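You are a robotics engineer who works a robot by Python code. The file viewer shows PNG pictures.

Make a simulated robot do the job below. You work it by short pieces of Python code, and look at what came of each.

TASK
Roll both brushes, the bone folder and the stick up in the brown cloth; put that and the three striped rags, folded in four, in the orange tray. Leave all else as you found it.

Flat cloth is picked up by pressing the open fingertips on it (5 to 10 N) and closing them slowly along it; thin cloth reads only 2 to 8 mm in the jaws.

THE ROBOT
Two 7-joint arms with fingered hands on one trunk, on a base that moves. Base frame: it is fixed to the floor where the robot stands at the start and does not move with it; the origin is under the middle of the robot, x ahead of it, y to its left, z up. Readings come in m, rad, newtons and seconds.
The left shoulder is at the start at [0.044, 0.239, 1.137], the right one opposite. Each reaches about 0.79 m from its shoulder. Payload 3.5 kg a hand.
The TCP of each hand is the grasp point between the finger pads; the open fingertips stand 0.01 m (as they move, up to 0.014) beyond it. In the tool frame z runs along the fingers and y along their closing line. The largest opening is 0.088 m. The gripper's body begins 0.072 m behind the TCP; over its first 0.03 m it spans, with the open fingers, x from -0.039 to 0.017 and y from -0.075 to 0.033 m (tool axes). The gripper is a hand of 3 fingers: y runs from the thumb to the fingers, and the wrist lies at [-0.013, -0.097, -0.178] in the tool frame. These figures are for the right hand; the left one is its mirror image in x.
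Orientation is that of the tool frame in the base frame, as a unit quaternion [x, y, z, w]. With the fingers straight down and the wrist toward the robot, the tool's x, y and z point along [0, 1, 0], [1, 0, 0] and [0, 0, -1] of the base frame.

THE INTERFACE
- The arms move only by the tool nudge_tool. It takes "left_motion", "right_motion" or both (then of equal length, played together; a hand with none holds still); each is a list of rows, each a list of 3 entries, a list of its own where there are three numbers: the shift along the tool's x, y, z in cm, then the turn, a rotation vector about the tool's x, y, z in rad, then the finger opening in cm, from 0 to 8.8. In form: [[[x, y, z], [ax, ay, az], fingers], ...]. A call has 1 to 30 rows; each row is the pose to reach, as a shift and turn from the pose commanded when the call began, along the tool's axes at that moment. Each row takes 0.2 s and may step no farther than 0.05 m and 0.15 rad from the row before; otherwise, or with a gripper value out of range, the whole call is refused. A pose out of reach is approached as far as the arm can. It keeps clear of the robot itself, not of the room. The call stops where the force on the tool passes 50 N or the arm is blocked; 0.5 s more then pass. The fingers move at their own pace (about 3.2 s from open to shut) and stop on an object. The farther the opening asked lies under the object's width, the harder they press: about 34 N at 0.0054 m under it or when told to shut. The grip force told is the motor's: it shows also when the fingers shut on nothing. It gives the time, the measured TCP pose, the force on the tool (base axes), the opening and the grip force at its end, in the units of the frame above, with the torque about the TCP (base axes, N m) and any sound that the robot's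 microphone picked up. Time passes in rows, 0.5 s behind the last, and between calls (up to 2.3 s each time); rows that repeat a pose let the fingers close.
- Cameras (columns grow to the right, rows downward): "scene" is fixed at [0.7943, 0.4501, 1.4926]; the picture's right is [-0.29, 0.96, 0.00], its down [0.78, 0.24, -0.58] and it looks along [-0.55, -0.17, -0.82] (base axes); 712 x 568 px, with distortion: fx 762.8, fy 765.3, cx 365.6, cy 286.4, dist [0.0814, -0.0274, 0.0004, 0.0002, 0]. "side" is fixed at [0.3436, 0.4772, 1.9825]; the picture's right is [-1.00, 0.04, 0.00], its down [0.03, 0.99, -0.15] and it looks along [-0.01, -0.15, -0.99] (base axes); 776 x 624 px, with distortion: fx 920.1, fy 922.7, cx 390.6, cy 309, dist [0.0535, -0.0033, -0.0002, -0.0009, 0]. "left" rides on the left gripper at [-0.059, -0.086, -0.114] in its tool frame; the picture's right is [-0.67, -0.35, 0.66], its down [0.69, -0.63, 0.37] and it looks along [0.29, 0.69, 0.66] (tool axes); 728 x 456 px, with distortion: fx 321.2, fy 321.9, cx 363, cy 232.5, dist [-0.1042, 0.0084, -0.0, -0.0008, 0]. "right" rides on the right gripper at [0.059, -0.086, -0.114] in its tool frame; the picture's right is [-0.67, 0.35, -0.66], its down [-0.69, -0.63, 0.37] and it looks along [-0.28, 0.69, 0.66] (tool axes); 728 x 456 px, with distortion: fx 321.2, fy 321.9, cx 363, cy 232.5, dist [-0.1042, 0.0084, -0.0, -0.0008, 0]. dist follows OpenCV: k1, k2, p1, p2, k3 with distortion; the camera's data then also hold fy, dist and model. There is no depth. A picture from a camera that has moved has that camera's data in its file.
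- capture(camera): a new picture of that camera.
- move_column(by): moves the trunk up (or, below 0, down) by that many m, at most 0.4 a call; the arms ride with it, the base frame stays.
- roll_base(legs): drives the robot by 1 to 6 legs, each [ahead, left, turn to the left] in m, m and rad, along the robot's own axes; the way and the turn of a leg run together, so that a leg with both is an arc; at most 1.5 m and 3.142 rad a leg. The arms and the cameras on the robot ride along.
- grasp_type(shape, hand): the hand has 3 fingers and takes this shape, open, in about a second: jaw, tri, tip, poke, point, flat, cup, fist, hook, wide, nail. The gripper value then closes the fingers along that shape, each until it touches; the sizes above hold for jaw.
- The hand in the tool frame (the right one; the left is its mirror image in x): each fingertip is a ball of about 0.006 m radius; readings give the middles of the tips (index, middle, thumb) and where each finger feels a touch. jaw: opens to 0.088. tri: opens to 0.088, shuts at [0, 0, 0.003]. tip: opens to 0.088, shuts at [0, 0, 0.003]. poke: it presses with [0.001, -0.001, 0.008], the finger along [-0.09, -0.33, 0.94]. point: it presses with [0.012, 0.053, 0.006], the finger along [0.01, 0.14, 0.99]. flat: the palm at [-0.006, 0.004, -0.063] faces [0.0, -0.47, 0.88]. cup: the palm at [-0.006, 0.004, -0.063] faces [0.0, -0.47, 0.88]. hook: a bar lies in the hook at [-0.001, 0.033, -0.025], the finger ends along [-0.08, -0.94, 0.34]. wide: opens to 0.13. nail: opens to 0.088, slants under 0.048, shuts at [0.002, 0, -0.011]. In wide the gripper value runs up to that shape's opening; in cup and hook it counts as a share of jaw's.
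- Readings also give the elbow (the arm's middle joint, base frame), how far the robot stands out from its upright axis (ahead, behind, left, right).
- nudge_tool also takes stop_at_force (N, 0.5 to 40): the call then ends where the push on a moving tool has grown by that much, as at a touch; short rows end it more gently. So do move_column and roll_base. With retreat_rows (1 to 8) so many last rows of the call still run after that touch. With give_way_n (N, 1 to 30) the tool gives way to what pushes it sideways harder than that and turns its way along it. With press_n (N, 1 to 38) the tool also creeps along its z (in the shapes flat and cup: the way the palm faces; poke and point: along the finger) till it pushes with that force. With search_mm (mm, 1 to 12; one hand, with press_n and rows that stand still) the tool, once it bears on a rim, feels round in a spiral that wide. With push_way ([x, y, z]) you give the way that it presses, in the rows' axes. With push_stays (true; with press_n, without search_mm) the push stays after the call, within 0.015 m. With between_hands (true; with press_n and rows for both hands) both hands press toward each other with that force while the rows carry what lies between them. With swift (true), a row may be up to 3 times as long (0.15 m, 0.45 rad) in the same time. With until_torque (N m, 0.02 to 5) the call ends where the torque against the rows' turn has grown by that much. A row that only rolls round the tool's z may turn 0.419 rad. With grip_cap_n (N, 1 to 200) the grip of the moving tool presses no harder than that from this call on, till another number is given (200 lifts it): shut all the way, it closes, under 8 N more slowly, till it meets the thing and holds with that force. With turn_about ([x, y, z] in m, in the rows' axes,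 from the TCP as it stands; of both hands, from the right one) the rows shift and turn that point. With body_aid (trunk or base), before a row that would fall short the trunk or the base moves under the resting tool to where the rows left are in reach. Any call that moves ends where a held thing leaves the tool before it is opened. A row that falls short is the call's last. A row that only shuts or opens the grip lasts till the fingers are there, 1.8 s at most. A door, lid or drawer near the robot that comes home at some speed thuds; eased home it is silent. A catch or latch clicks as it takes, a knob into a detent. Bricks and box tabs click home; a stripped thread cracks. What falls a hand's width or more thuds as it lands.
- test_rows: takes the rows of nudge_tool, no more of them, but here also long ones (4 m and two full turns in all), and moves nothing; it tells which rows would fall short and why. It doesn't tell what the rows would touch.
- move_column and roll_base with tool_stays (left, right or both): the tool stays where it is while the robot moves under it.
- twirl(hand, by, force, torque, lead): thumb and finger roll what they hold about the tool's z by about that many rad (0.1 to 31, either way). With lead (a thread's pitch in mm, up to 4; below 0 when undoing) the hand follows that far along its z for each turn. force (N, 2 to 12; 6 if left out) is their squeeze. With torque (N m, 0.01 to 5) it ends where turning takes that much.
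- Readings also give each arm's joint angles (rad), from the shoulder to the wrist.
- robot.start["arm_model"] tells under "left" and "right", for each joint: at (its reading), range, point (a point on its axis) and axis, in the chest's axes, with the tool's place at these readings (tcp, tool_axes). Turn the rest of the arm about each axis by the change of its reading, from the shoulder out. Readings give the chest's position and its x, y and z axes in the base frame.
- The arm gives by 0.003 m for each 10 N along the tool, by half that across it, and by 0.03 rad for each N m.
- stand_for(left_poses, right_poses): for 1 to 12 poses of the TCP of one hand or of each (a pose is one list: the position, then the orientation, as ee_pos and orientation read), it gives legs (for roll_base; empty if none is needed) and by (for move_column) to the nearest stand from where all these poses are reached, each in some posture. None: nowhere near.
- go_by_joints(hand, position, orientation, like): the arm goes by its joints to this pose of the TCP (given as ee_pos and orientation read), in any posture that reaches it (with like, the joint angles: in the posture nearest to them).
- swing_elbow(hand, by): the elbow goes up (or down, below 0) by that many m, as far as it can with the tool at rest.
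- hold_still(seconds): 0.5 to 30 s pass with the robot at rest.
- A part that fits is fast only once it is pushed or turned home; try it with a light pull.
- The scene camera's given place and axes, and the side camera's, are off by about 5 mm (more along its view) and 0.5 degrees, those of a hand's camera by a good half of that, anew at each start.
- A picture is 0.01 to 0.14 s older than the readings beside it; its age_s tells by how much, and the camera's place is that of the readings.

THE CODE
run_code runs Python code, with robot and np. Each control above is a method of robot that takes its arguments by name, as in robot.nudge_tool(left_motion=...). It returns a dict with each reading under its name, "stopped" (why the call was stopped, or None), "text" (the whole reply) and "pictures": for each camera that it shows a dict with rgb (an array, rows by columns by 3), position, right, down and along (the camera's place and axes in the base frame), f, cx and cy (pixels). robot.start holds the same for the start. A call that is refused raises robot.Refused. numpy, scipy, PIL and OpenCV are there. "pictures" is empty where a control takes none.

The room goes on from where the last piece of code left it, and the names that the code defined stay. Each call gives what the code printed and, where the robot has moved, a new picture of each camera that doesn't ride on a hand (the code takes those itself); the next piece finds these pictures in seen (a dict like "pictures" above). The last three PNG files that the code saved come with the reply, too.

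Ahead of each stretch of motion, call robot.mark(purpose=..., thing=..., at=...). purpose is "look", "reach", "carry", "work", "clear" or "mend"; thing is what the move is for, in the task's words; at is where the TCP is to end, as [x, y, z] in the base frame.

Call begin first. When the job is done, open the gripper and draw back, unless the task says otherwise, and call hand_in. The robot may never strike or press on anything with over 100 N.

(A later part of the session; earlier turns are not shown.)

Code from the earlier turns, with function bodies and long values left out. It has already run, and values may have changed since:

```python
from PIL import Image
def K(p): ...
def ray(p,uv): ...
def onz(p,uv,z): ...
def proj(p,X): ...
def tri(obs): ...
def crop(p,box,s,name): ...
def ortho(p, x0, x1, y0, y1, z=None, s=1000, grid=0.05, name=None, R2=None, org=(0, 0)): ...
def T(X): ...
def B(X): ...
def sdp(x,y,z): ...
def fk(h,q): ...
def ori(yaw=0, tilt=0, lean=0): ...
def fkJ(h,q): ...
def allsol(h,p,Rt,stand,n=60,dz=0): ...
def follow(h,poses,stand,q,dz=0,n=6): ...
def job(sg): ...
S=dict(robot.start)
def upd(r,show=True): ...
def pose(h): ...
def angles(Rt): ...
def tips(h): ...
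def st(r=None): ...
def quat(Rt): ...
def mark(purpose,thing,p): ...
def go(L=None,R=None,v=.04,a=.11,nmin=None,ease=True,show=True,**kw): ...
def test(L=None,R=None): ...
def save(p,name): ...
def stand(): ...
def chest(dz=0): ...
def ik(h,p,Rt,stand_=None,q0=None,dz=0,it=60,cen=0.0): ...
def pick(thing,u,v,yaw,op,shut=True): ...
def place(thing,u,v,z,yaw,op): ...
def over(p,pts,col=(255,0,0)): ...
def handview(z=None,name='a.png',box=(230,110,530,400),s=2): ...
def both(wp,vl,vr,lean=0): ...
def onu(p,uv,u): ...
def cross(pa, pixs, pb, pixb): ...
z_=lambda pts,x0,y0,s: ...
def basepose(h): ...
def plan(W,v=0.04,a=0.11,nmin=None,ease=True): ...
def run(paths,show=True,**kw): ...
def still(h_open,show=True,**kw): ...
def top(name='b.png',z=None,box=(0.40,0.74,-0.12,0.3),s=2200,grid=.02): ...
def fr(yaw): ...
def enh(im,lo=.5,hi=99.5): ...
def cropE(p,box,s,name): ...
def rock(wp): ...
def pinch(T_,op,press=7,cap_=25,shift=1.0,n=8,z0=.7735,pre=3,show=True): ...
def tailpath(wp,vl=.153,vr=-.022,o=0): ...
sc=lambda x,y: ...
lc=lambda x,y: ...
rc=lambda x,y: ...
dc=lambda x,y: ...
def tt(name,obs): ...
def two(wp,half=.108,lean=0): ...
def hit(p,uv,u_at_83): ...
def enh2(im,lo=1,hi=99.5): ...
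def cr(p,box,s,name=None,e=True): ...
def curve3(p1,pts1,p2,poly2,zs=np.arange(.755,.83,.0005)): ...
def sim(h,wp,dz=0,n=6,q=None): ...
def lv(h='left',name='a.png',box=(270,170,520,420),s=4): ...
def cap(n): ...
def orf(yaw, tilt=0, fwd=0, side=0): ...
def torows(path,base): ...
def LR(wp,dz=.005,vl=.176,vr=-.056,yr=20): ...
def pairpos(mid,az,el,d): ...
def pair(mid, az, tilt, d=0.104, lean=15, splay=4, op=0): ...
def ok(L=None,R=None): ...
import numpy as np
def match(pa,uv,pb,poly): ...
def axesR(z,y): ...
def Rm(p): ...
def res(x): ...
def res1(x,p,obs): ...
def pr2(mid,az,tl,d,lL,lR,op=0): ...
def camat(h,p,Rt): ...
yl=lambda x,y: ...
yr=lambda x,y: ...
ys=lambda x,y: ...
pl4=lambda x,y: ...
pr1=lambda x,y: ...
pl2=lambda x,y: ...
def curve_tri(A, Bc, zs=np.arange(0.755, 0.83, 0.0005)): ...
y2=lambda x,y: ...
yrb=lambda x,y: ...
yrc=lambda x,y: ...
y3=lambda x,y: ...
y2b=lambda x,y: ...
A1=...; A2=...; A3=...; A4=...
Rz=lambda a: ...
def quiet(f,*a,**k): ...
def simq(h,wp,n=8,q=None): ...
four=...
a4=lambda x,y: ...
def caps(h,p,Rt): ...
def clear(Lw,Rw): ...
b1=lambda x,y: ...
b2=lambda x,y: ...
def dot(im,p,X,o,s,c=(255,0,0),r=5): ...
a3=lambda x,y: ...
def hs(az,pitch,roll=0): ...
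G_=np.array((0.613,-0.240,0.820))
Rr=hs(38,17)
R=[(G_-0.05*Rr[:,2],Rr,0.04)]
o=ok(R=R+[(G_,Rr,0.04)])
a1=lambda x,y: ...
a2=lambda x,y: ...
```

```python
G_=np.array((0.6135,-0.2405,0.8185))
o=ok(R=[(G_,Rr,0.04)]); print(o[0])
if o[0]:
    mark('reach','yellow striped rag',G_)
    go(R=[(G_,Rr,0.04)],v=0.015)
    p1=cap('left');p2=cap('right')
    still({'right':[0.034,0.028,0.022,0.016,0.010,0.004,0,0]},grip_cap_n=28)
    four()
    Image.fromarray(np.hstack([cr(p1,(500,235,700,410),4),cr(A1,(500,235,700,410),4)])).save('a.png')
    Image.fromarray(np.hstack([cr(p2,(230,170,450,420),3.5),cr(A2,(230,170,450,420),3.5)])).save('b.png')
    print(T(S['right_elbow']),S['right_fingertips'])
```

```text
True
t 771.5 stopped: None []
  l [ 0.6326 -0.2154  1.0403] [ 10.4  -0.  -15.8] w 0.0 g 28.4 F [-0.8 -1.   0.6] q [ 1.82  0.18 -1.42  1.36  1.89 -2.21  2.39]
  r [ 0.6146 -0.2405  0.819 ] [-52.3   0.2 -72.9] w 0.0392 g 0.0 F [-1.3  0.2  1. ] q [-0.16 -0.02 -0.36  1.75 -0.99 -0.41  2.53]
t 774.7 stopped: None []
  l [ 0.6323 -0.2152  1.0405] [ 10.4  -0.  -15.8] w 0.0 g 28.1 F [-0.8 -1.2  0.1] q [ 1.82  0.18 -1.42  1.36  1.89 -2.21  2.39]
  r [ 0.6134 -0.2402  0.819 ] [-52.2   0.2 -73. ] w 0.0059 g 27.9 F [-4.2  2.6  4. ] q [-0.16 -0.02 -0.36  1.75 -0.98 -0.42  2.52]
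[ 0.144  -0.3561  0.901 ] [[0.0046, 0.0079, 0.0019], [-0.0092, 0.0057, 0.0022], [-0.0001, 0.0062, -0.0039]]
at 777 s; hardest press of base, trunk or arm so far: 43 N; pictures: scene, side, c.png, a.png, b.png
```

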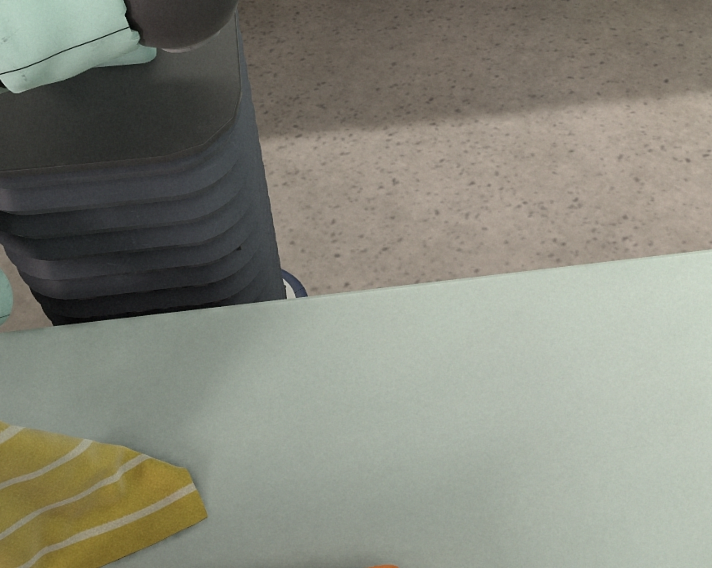

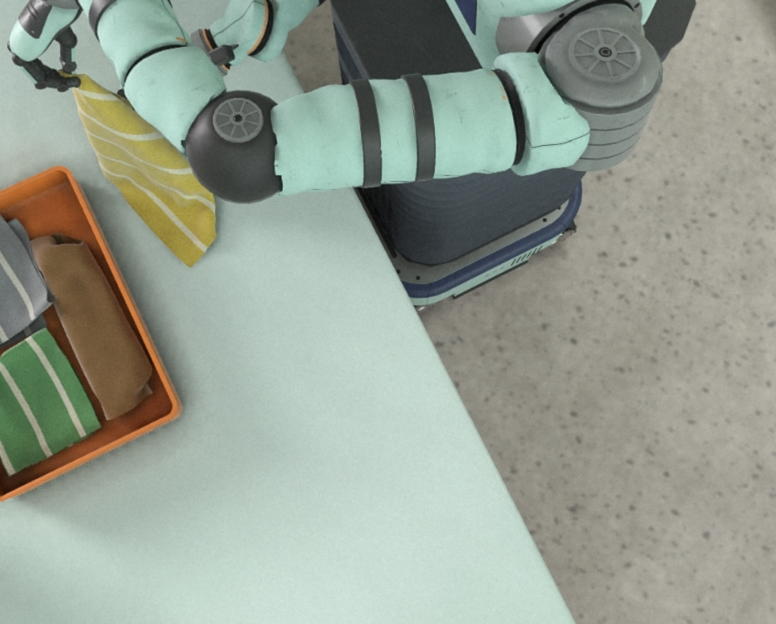

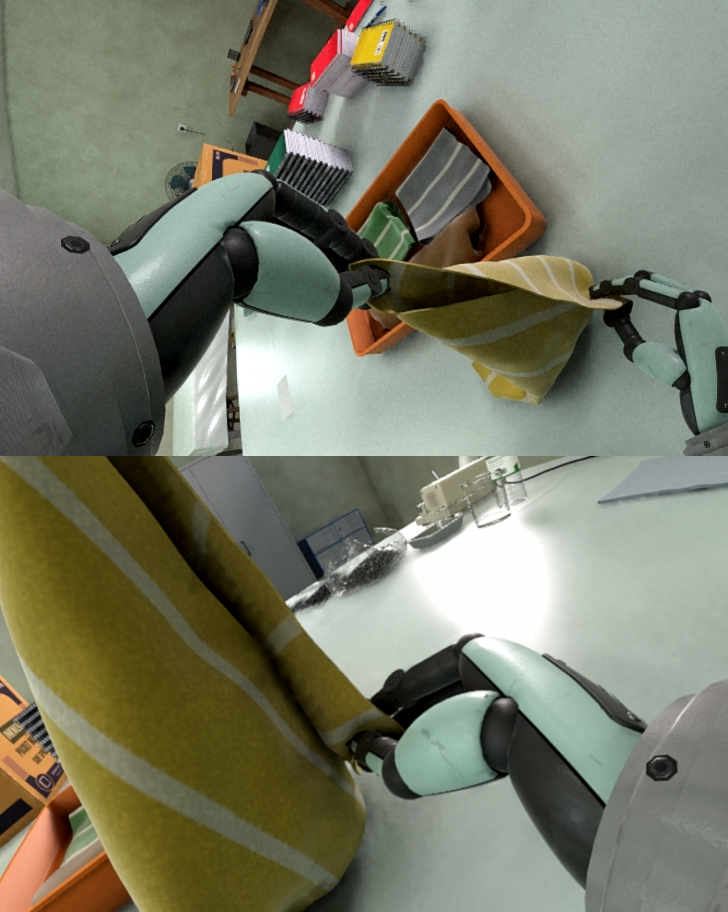

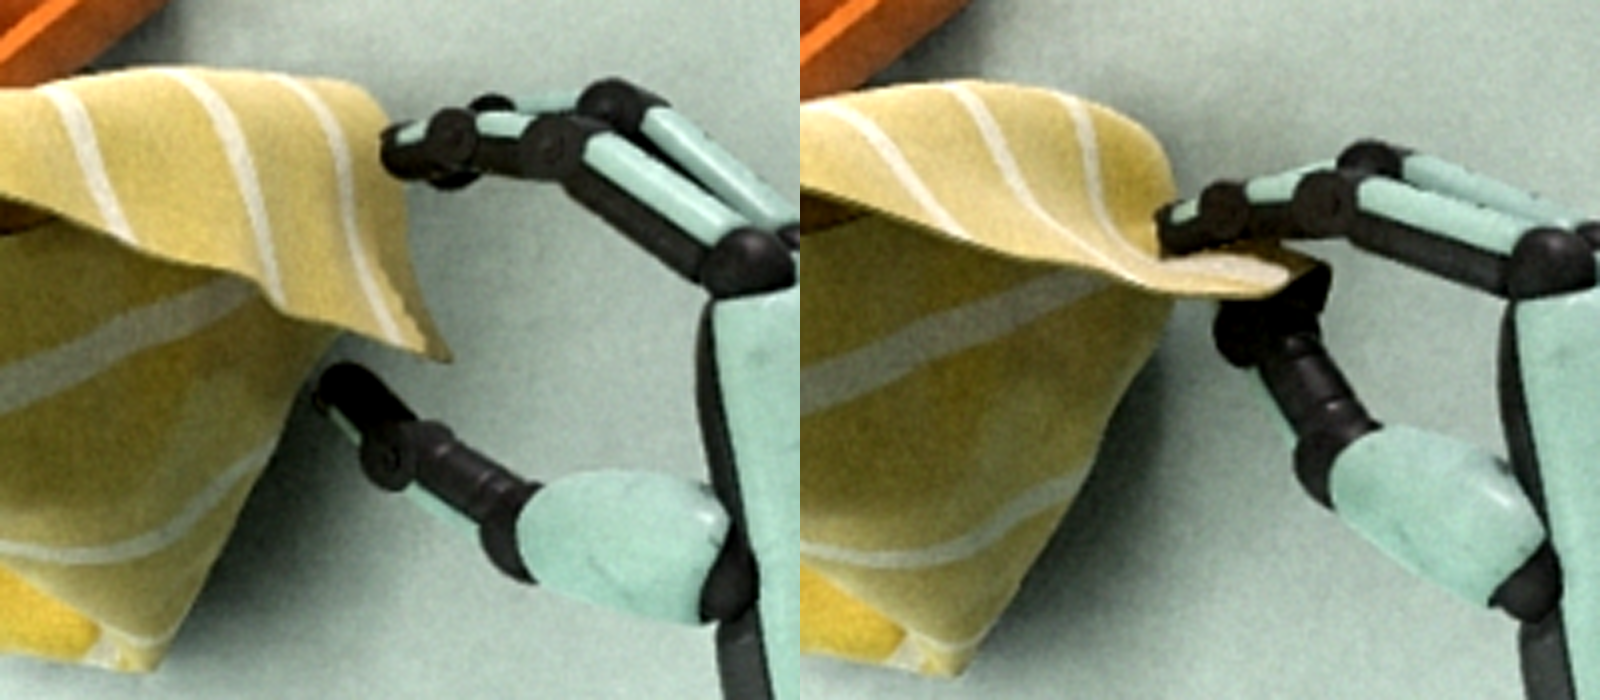

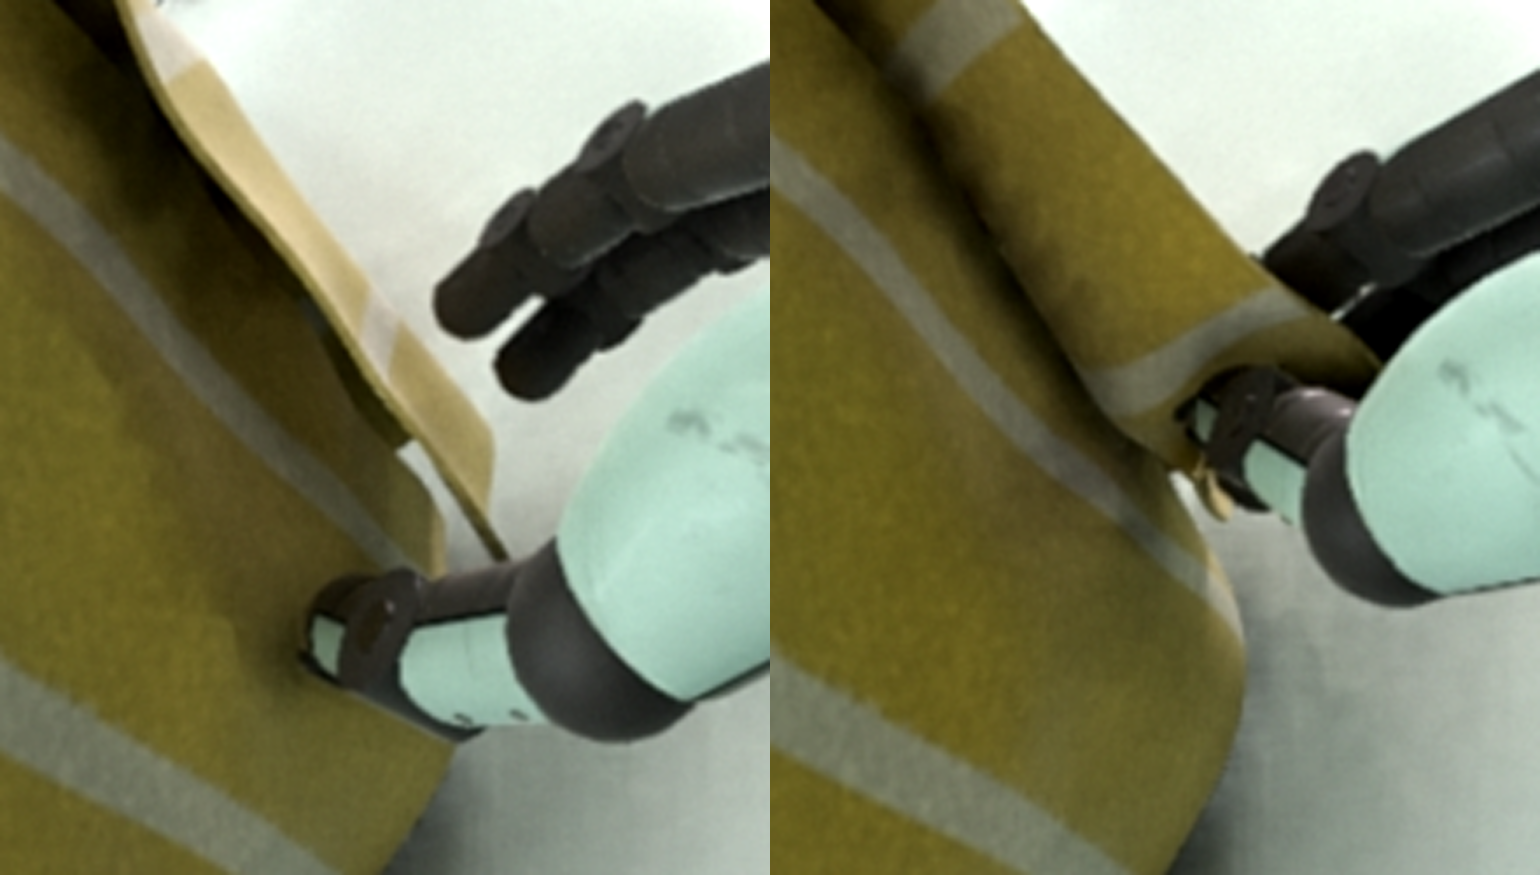

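```python
def two(mid,az,el,d):
    e=Rz(az)@np.array([np.cos(np.radians(el)),0,np.sin(np.radians(el))]); return np.array(mid)+e*d/2,np.array(mid)-e*d/2
pl_,pr_=pose('left')[0],pose('right')[0]; d=pl_-pr_; print((pl_+pr_)/2,np.linalg.norm(d),np.degrees(np.arctan2(d[1],d[0])),np.degrees(np.arcsin(d[2]/np.linalg.norm(d))))
for lr in (16,24):
    K=[((0.622,-0.20,0.975),58,58,0.208,ori(0,4,0),ori(-42,4,-58)),((0.625,-0.155,1.035),62,30,0.208,ori(-14,10,16),ori(-33,10,-40)),((0.63,-0.11,1.085),63,0,0.214,ori(-27,14,31),ori(-27,14,-lr))]
    L=[(two(*k[:4])[0],k[4],0) for k in K]; R=[(two(*k[:4])[1],k[5],0) for k in K]
    sim('left',L);sim('right',R); print(ok(L,R))
    P=plan({'left':L,'right':R},0.025,0.09); print([round(float(np.linalg.norm(a[0]-b[0])),3) for a,b in zip(P['left'],P['right'])]); print([float(clear(a,b)[0]) for a,b in zip(P['left'],P['right'])])
```

```text
[ 0.6229 -0.2277  0.9297] 0.22371774627865357 52.908583158831014 81.92573935981468
l [ 0.651 -0.153  1.063] [ 0.  4. -0.] [ 1.69  0.6  -1.33  1.82  1.53 -1.83  2.19] 0.0 [0.51 0.14 1.25]
l [ 0.667 -0.075  1.087] [-14.  10.  16.] [ 1.37  1.02 -1.07  2.03  1.29 -1.23  1.62] 0.0 [0.46 0.28 1.21]
l [ 0.679 -0.015  1.085] [-27.  14.  31.] [ 1.11  1.19 -0.91  1.85  1.85 -0.72  0.63] 0.0 [0.4  0.33 1.19]
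r [ 0.593 -0.247  0.887] [-42.   4. -58.] [-0.09  0.22 -0.47  2.14 -0.17 -0.95  1.98] 0.0 [ 0.17 -0.43  0.9 ]
r [ 0.583 -0.235  0.983] [-33.  10. -40.] [ 0.14  0.08 -0.43  2.4   0.22 -1.73  1.69] 0.0 [ 0.24 -0.39  0.9 ]
r [ 0.581 -0.205  1.085] [-27.  14. -16.] [ 0.57 -0.35 -0.38  2.3   0.23 -2.54  1.52] 0.0 [ 0.33 -0.25  0.96]
(False, "right hand would fall short: row 3 (row 3: the arm would meet the robot's body; short by 0.009 m and 0.035 rad; the last pose is in reach with the trunk moved by 0.05 m; with body_aid the robot looks for a place from which the rows are in reach)\nleft fingertips at the last pose, as now bent (base frame): [[0.63, 0.264, 1.087], [0.624, 0.277, 1.081], [0.624, 0.269, 1.087]]\nright fingertips at the last pose, as now bent (base frame): [[0.623, 0.063, 1.086], [0.618, 0.047, 1.082], [0.62, 0.056, 1.089]]")
[0.221, 0.216, 0.212, 0.209, 0.208, 0.207, 0.207, 0.208, 0.208, 0.207, 0.207, 0.207, 0.21, 0.213, 0.214]
[0.152, 0.151, 0.152, 0.155, 0.146, 0.139, 0.136, 0.135, 0.135, 0.135, 0.136, 0.139, 0.144, 0.149, 0.152]
l [ 0.651 -0.153  1.063] [ 0.  4. -0.] [ 1.69  0.6  -1.33  1.82  1.53 -1.83  2.19] 0.0 [0.51 0.14 1.25]
l [ 0.667 -0.075  1.087] [-14.  10.  16.] [ 1.37  1.02 -1.07  2.03  1.29 -1.23  1.62] 0.0 [0.46 0.28 1.21]
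l [ 0.679 -0.015  1.085] [-27.  14.  31.] [ 1.11  1.19 -0.91  1.85  1.85 -0.72  0.63] 0.0 [0.4  0.33 1.19]
r [ 0.593 -0.247  0.887] [-42.   4. -58.] [-0.09  0.22 -0.47  2.14 -0.17 -0.95  1.98] 0.0 [ 0.17 -0.43  0.9 ]
r [ 0.583 -0.235  0.983] [-33.  10. -40.] [ 0.14  0.08 -0.43  2.4   0.22 -1.73  1.69] 0.0 [ 0.24 -0.39  0.9 ]
r [ 0.581 -0.205  1.085] [-27.  14. -24.] [ 0.52 -0.3  -0.37  2.38  0.29 -2.43  1.55] 0.0 [ 0.33 -0.26  0.95]
(True, 'every row is in reach\nleft fingertips at the last pose, as now bent (base frame): [[0.63, 0.264, 1.087], [0.624, 0.277, 1.081], [0.624, 0.269, 1.087]]\nright fingertips at the last pose, as now bent (base frame): [[0.623, 0.063, 1.086], [0.619, 0.047, 1.081], [0.62, 0.056, 1.089]]')
[0.221, 0.216, 0.212, 0.209, 0.207, 0.207, 0.208, 0.208, 0.208, 0.207, 0.207, 0.209, 0.212, 0.214]
[0.152, 0.151, 0.153, 0.154, 0.144, 0.137, 0.134, 0.134, 0.135, 0.138, 0.146, 0.156, 0.166, 0.171]
at 777 s; hardest press of base, trunk or arm so far: 43 N; pictures: scene, side
```

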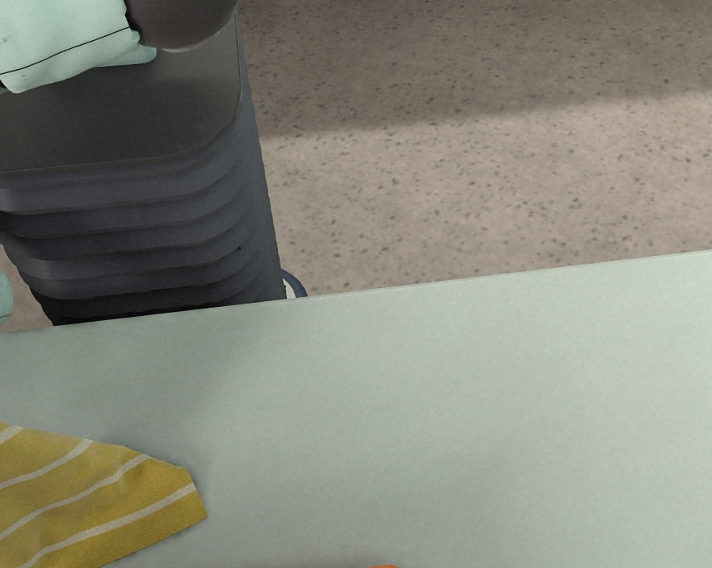

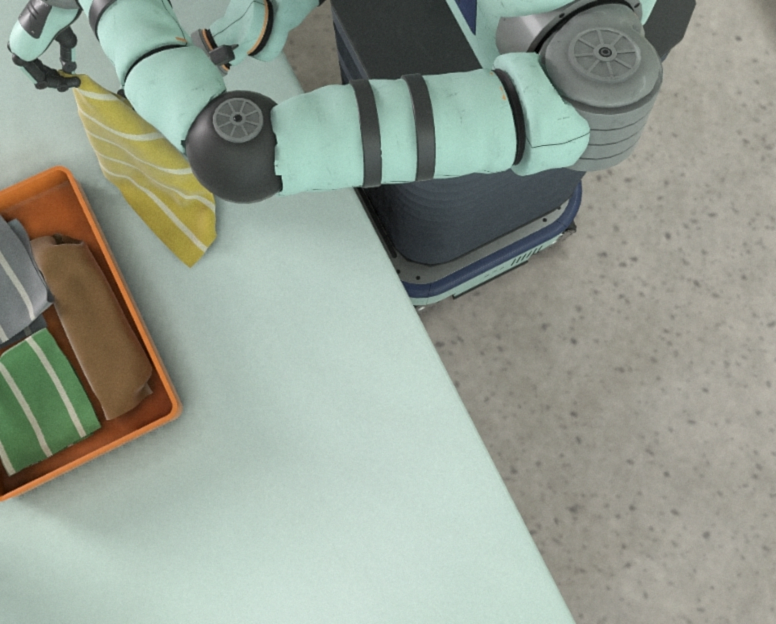

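```python
for al,ll in [(27,31),(20,31),(24,38)]:
    K=[((0.622,-0.21,0.975),90,58,0.208,ori(10,4,0),ori(-30,4,-56)),((0.625,-0.18,1.035),108,30,0.208,ori(al-9,10,16),ori(0,10,-35)),((0.63,-0.152,1.085),90+al,0,0.214,ori(al,14,ll),ori(al,14,-14))]
    L=[(two(*k[:4])[0],k[4],0) for k in K]; R=[(two(*k[:4])[1],k[5],0) for k in K]
    sim('left',L);sim('right',R); print(ok(L,R))
```

```text
l [ 0.622 -0.155  1.063] [10.  4. -0.] [ 1.84  0.56 -1.47  1.87  1.69 -1.91  2.52] 0.0 [0.51 0.12 1.29]
l [ 0.597 -0.094  1.087] [18. 10. 16.] [ 1.83  0.85 -1.51  2.27  1.5  -1.88  2.88] 0.0001 [0.48 0.2  1.31]
l [ 0.581 -0.057  1.085] [27. 14. 31.] [ 0.66  0.21 -0.49  2.46  0.97 -2.68  2.34] 0.0008 [0.39 0.13 0.96]
r [ 0.622 -0.265  0.887] [-30.   4. -56.] [ 0.11  0.55 -0.49  2.07  0.15 -0.86  1.97] 0.0 [ 0.23 -0.52  0.93]
r [ 0.653 -0.266  0.983] [  0.  10. -35.] [ 0.63  0.99 -0.64  2.09  0.93 -0.98  1.54] 0.0 [ 0.35 -0.6   1.06]
r [ 0.679 -0.247  1.085] [ 27.  14. -14.] [ 1.09  1.07 -0.76  1.97  1.45 -1.11  1.01] 0.0 [ 0.42 -0.59  1.16]
(True, 'every row is in reach\nleft fingertips at the last pose, as now bent (base frame): [[0.562, 0.194, 1.087], [0.549, 0.197, 1.081], [0.555, 0.191, 1.087]]\nright fingertips at the last pose, as now bent (base frame): [[0.721, 0.069, 1.085], [0.731, 0.056, 1.082], [0.724, 0.063, 1.089]]')
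l [ 0.622 -0.155  1.063] [10.  4. -0.] [ 1.84  0.56 -1.47  1.87  1.69 -1.91  2.52] 0.0 [0.51 0.12 1.29]
l [ 0.597 -0.094  1.087] [11. 10. 16.] [ 1.74  0.9  -1.42  2.3   1.4  -1.8   2.69] 0.0 [0.48 0.22 1.29]
l [ 0.593 -0.051  1.085] [20. 14. 31.] [ 0.85  0.68 -0.64  2.46  1.12 -2.26  2.47] 0.0 [0.43 0.24 1.05]
r [ 0.622 -0.265  0.887] [-30.   4. -56.] [ 0.11  0.55 -0.49  2.07  0.15 -0.86  1.97] 0.0 [ 0.23 -0.52  0.93]
r [ 0.653 -0.266  0.983] [  0.  10. -35.] [ 0.63  0.99 -0.64  2.09  0.93 -0.98  1.54] 0.0 [ 0.35 -0.6   1.06]
r [ 0.667 -0.253  1.085] [ 20.  14. -14.] [ 1.05  1.07 -0.73  2.07  1.34 -1.22  1.25] 0.0 [ 0.42 -0.59  1.16]
(True, 'every row is in reach\nleft fingertips at the last pose, as now bent (base frame): [[0.571, 0.202, 1.087], [0.558, 0.207, 1.081], [0.563, 0.201, 1.087]]\nright fingertips at the last pose, as now bent (base frame): [[0.713, 0.059, 1.085], [0.721, 0.045, 1.082], [0.716, 0.053, 1.089]]')
l [ 0.622 -0.155  1.063] [10.  4. -0.] [ 1.84  0.56 -1.47  1.87  1.69 -1.91  2.52] 0.0 [0.51 0.12 1.29]
l [ 0.597 -0.094  1.087] [15. 10. 16.] [ 1.79  0.88 -1.47  2.28  1.46 -1.85  2.8 ] 0.0 [0.48 0.21 1.3 ]
l [ 0.586 -0.054  1.085] [24. 14. 38.] [ 0.39 -0.35 -0.2   2.46  0.36 -2.07  1.28] 0.0056 [ 0.29 -0.01  0.94]
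r [ 0.622 -0.265  0.887] [-30.   4. -56.] [ 0.11  0.55 -0.49  2.07  0.15 -0.86  1.97] 0.0 [ 0.23 -0.52  0.93]
r [ 0.653 -0.266  0.983] [  0.  10. -35.] [ 0.63  0.99 -0.64  2.09  0.93 -0.98  1.54] 0.0 [ 0.35 -0.6   1.06]
r [ 0.674 -0.25   1.085] [ 24.  14. -14.] [ 1.07  1.07 -0.75  2.01  1.4  -1.15  1.11] 0.0 [ 0.42 -0.59  1.16]
(True, 'every row is in reach\nleft fingertips at the last pose, as now bent (base frame): [[0.566, 0.197, 1.088], [0.553, 0.201, 1.081], [0.558, 0.196, 1.087]]\nright fingertips at the last pose, as now bent (base frame): [[0.718, 0.065, 1.085], [0.727, 0.051, 1.082], [0.72, 0.058, 1.089]]')
at 777 s; hardest press of base, trunk or arm so far: 43 N; pictures: scene, side
```

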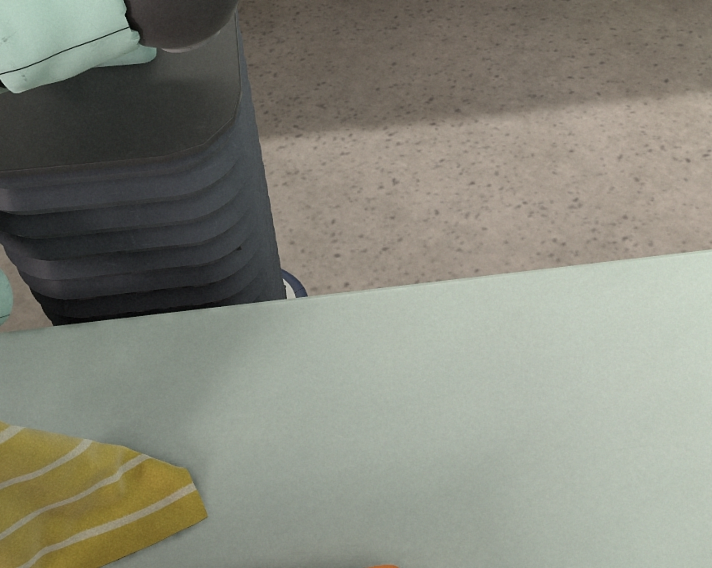

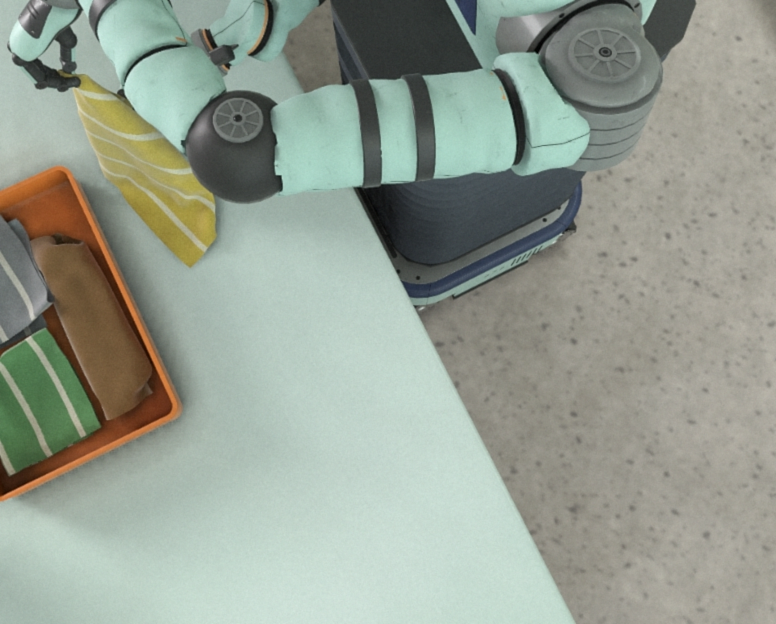

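```python
al=8
K=[((0.622,-0.21,0.975),85,58,0.208,ori(4,4,0),ori(-32,4,-56)),((0.626,-0.175,1.035),94,30,0.208,ori(2,10,16),ori(-8,10,-35)),((0.635,-0.145,1.085),90+al,0,0.215,ori(al,14,31),ori(al,14,-14))]
L=[(two(*k[:4])[0],k[4],0) for k in K]; R=[(two(*k[:4])[1],k[5],0) for k in K]
sim('left',L);sim('right',R); o=ok(L,R); print(o[0])
if o[0]:
    mark('work','yellow striped rag',R[-1][0])
    go(L=L,R=R,v=0.022,a=0.08)
    four()
```

```text
l [ 0.627 -0.155  1.063] [4. 4. 0.] [ 1.77  0.59 -1.41  1.89  1.61 -1.89  2.38] 0.0 [0.51 0.13 1.27]
l [ 0.62  -0.085  1.087] [ 2. 10. 16.] [ 1.55  0.98 -1.25  2.24  1.29 -1.62  2.3 ] 0.0 [0.47 0.26 1.25]
l [ 0.62  -0.039  1.085] [ 8. 14. 31.] [ 1.23  1.19 -1.07  2.38  0.96 -1.37  2.32] 0.0 [0.41 0.33 1.2 ]
r [ 0.617 -0.265  0.887] [-32.   4. -56.] [ 0.07  0.5  -0.48  2.09  0.12 -0.9   1.97] 0.0 [ 0.22 -0.51  0.93]
r [ 0.632 -0.265  0.983] [ -8.  10. -35.] [ 0.48  0.83 -0.5   2.22  0.83 -1.28  1.69] 0.0 [ 0.33 -0.58  1.01]
r [ 0.65  -0.251  1.085] [  8.  14. -14.] [ 0.93  0.91 -0.57  2.19  1.25 -1.65  1.59] 0.0 [ 0.42 -0.57  1.11]
True
t 781.8 stopped: None []
  l [ 0.621  -0.0384  1.0858] [ 7.6 14.2 30.6] w 0.0 g 27.9 F [-0.5 -1.2  0.8] q [ 1.17  1.15 -0.98  2.39  1.   -1.44  2.28]
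  r [ 0.6506 -0.2522  1.0849] [  7.9  14.2 -14.1] w 0.0 g 29.0 F [-0.9 -0.8  0.8] q [ 1.02  1.03 -0.7   2.21  1.23 -1.52  1.65]
at 784 s; hardest press of base, trunk or arm so far: 43 N; pictures: scene, side, c.png
```

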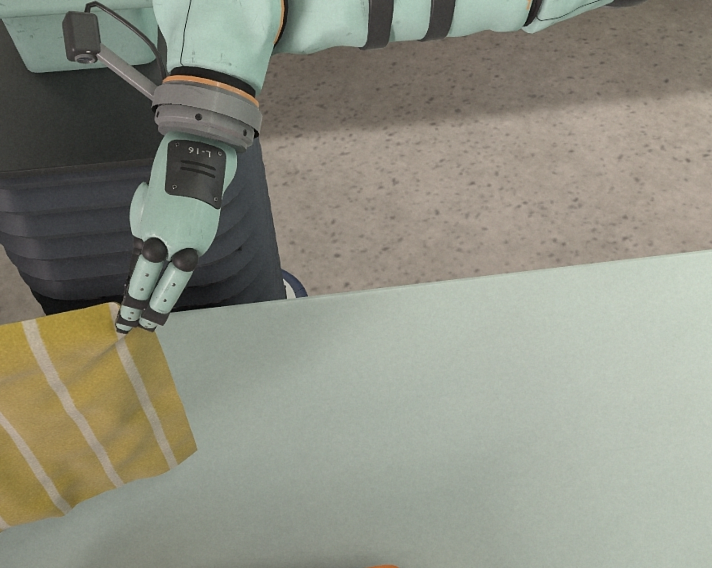

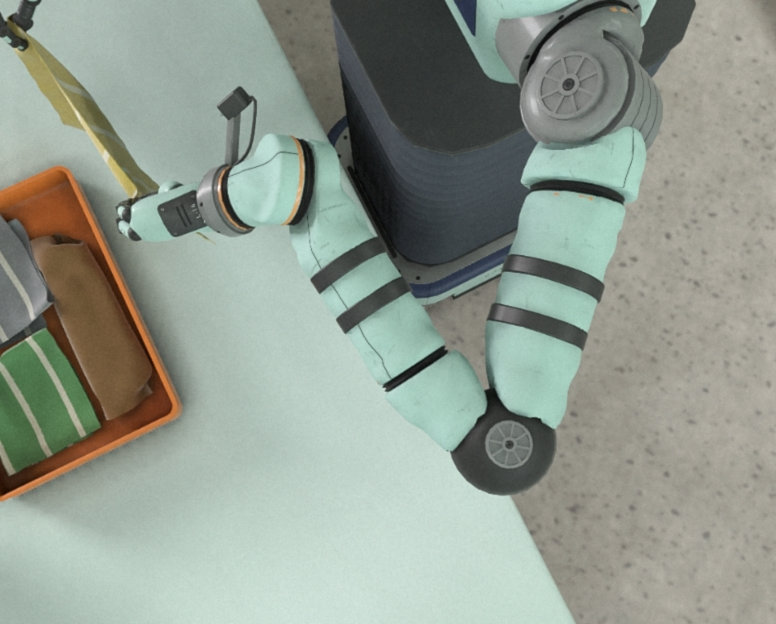

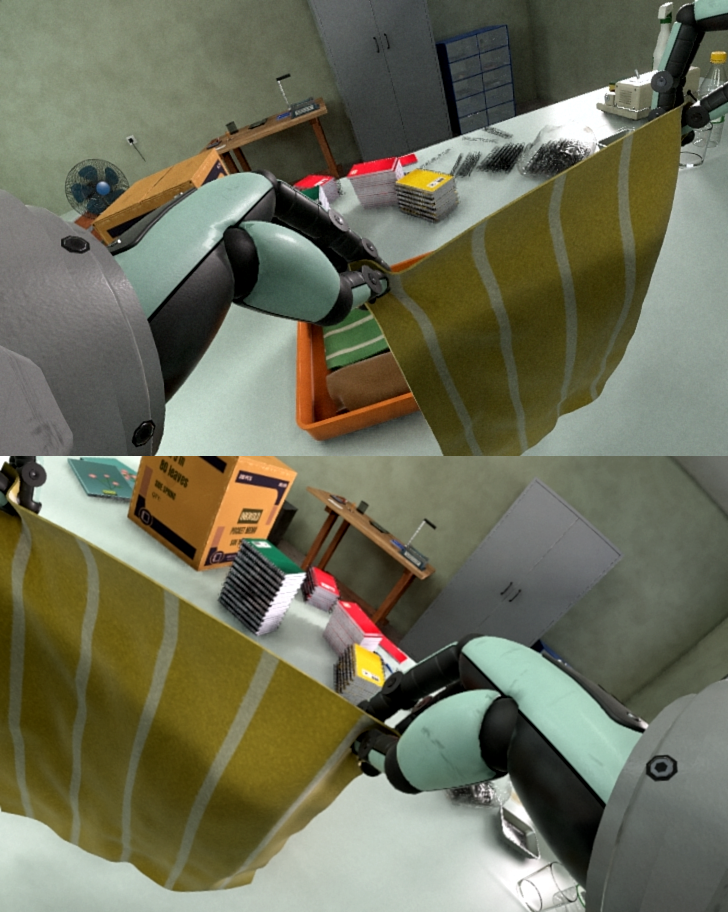

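```python
cr(A1,(440,250,690,456),4,'a.png')
cr(A2,(0,250,400,456),2.8,'b.png')
im=np.hstack([cr(A4,(0,10,240,260),3.4),cr(A3,(0,280,220,564),3)[:850]]);Image.fromarray(im).save('c.png')
print(T(A1['position']),T(A2['position']))
```

```text
[ 0.5056 -0.045   1.1894] [ 0.5362 -0.2359  1.1867]
at 784 s; hardest press of base, trunk or arm so far: 43 N; pictures: a.png, b.png, c.png
```

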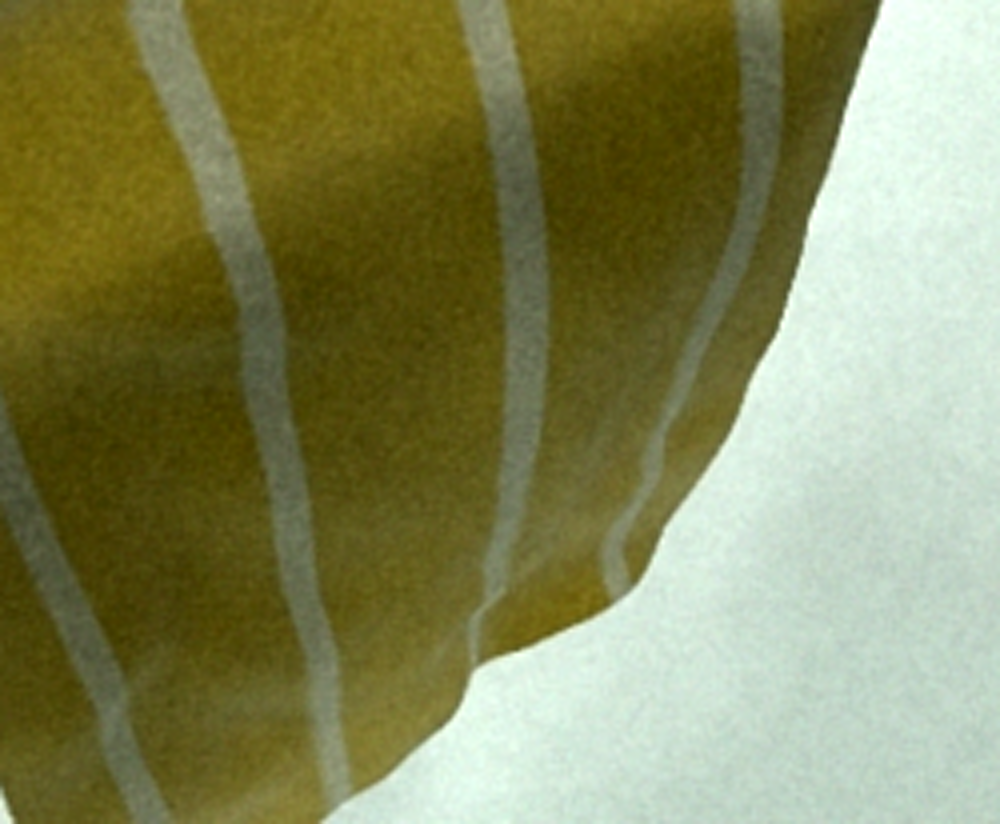

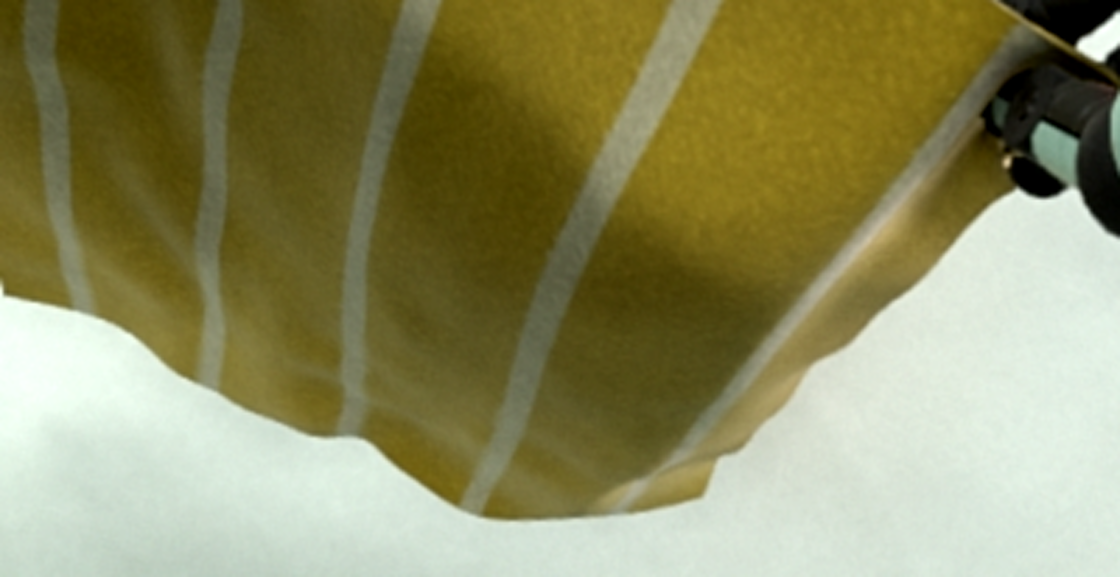

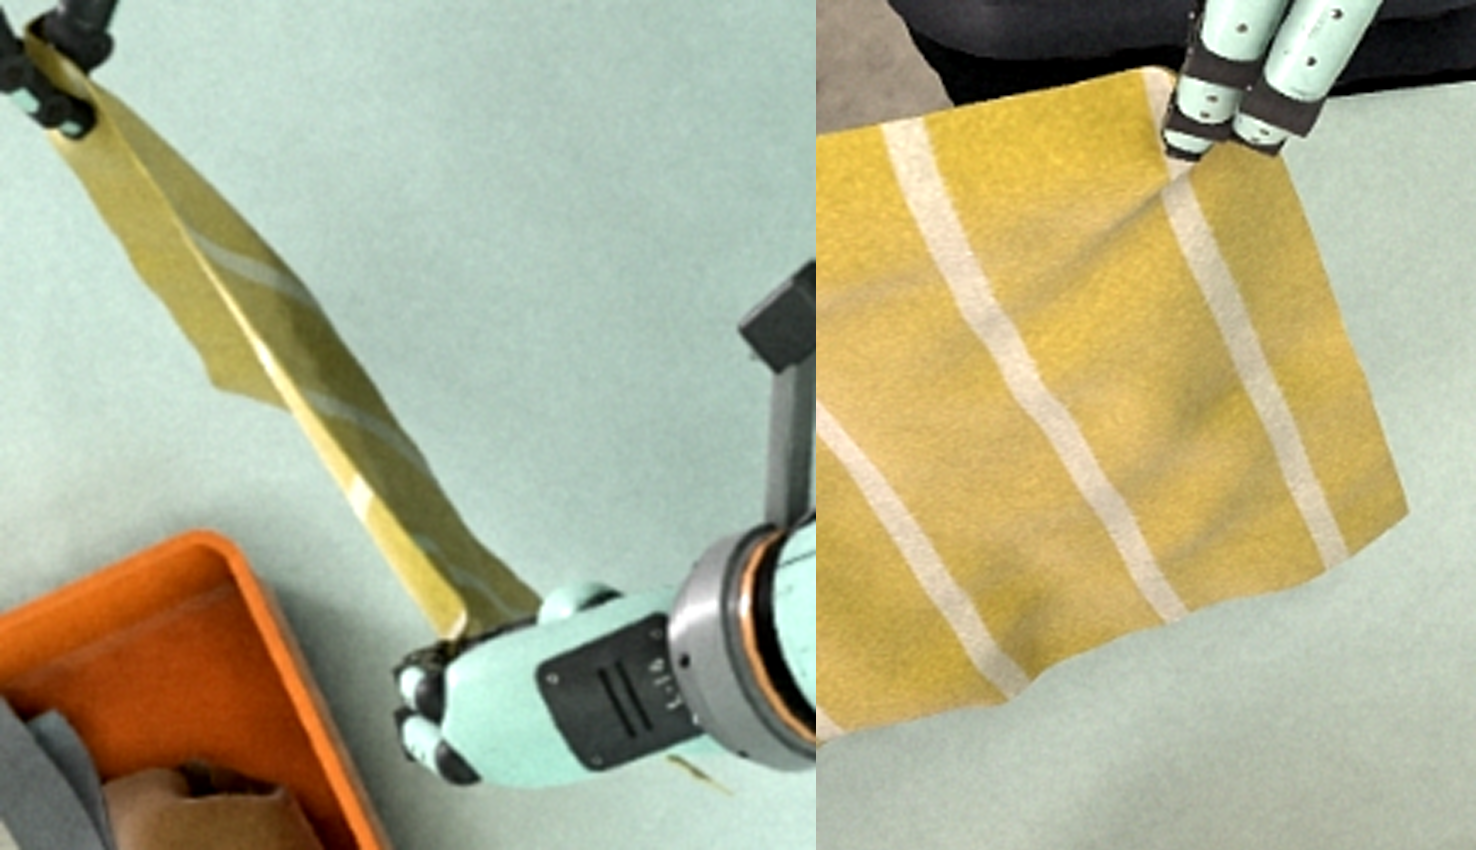

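```python
a1=lambda x,y:(A1,(440+x/4-.375,250+y/4-.375)); a2=lambda x,y:(A2,(x/2.8-.32,250+y/2.8-.32)); a4=lambda x,y:(A4,(x/3.4-.35,10+y/3.4-.35)); a3=lambda x,y:(A3,((x-816)/3-.33,280+y/3-.33))
mid=(pose('left')[0]+pose('right')[0])/2; e=Rz(8)@[1,0,0]; l=Rz(8)@[0,1,0]
for n,obs in [('Cc',[a2(3,295),a3(1408,512),a4(733,793)]),('s1',[a2(85,313),a3(1338,565)]),('s2',[a2(208,387),a3(1180,618)]),('s3',[a2(348,435),a3(1018,695),a1(337,803)]),('s4',[a2(472,512),a3(830,738),a1(476,665)]),('s5',[a2(618,513),a1(620,595)]),('Cd',[a2(705,497),a4(213,385)])]:
    X,er=tri([(p,np.array(uv)) for p,uv in obs]); X=T(X); print(n,X.round(4),'fwd',round((X-mid)@e,4),'left',round((X-mid)@l,4),'dz',round(X[2]-mid[2],4),np.abs(er).max().round(1))
print(S['right_fingertips'],S['left_fingertips'])
Image.fromarray(np.hstack([cr(A1,(320,230,420,330),7),cr(A2,(320,230,420,330),7)])).save('a.png')
```

```text
Traceback (most recent call last):
  File "code250", line 4, in <module>
    X,er=tri([(p,np.array(uv)) for p,uv in obs]); X=T(X); print(n,X.round(4),'fwd',round((X-mid)@e,4),'left',round((X-mid)@l,4),'dz',round(X[2]-mid[2],4),np.abs(er).max().round(1))
         ~~~^^^^^^^^^^^^^^^^^^^^^^^^^^^^^^^^^^^^
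  File "code2", line 23, in tri
    o,d=ray(p,uv);M=np.eye(3)-np.outer(d,d);A+=M;b+=M@o
        ~~~^^^^^^
  File "code2", line 8, in ray
    n=cv2.undistortPoints(np.array([[uv]],float),K(p),np.array(p['dist'],float))[0,0]
                                                 ~^^^
TypeError: 'list' object is not callable
at 784 s; hardest press of base, trunk or arm so far: 43 N; pictures: none, as the robot has not moved
```

```python
def K(p): return np.array([[p['f'],0,p['cx']],[0,p['fy'],p['cy']],[0,0,1.]])
for n,obs in [('Cc',[a2(3,295),a3(1408,512),a4(733,793)]),('s1',[a2(85,313),a3(1338,565)]),('s2',[a2(208,387),a3(1180,618)]),('s3',[a2(348,435),a3(1018,695),a1(337,803)]),('s4',[a2(472,512),a3(830,738),a1(476,665)]),('s5',[a2(618,513),a1(620,595)]),('Cd',[a2(705,497),a4(213,385)])]:
    X,er=tri([(p,np.array(uv)) for p,uv in obs]); X=T(X); print(n,X.round(4),'fwd',round((X-mid)@e,4),'left',round((X-mid)@l,4),'dz',round(X[2]-mid[2],4),np.abs(er).max().round(1))
print(S['right_fingertips'],S['left_fingertips'])
Image.fromarray(np.hstack([cr(A1,(320,230,420,330),7),cr(A2,(320,230,420,330),7)])).save('a.png')
```

```text
Cc [ 0.5902 -0.0511  0.8077] fwd -0.032 left 0.0996 dz -0.2777 1.7
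s1 [ 0.6038 -0.0715  0.8049] fwd -0.0214 left 0.0775 dz -0.2804 0.2
s2 [ 0.6146 -0.1187  0.8062] fwd -0.0173 left 0.0293 dz -0.2791 0.1
s3 [ 0.6322 -0.1493  0.7943] fwd -0.0041 left -0.0035 dz -0.2911 23.8
s4 [ 0.6424 -0.1999  0.8028] fwd -0.0011 left -0.055 dz -0.2826 26.2
s5 [ 0.6935 -0.2578  0.7082] fwd 0.0414 left -0.1194 dz -0.3771 8.7
Cd [ 0.6948 -0.2779  0.8219] fwd 0.04 left -0.1395 dz -0.2634 4.9
[[0.0067, 0.0072, 0.0026], [-0.0111, 0.0041, 0.0013], [-0.0003, 0.0072, -0.0014]] [[-0.0056, 0.0071, 0.0046], [0.0076, -0.0015, -0.0002], [-0.0035, 0.0014, -0.0002]]
at 784 s; hardest press of base, trunk or arm so far: 43 N; pictures: a.png
```

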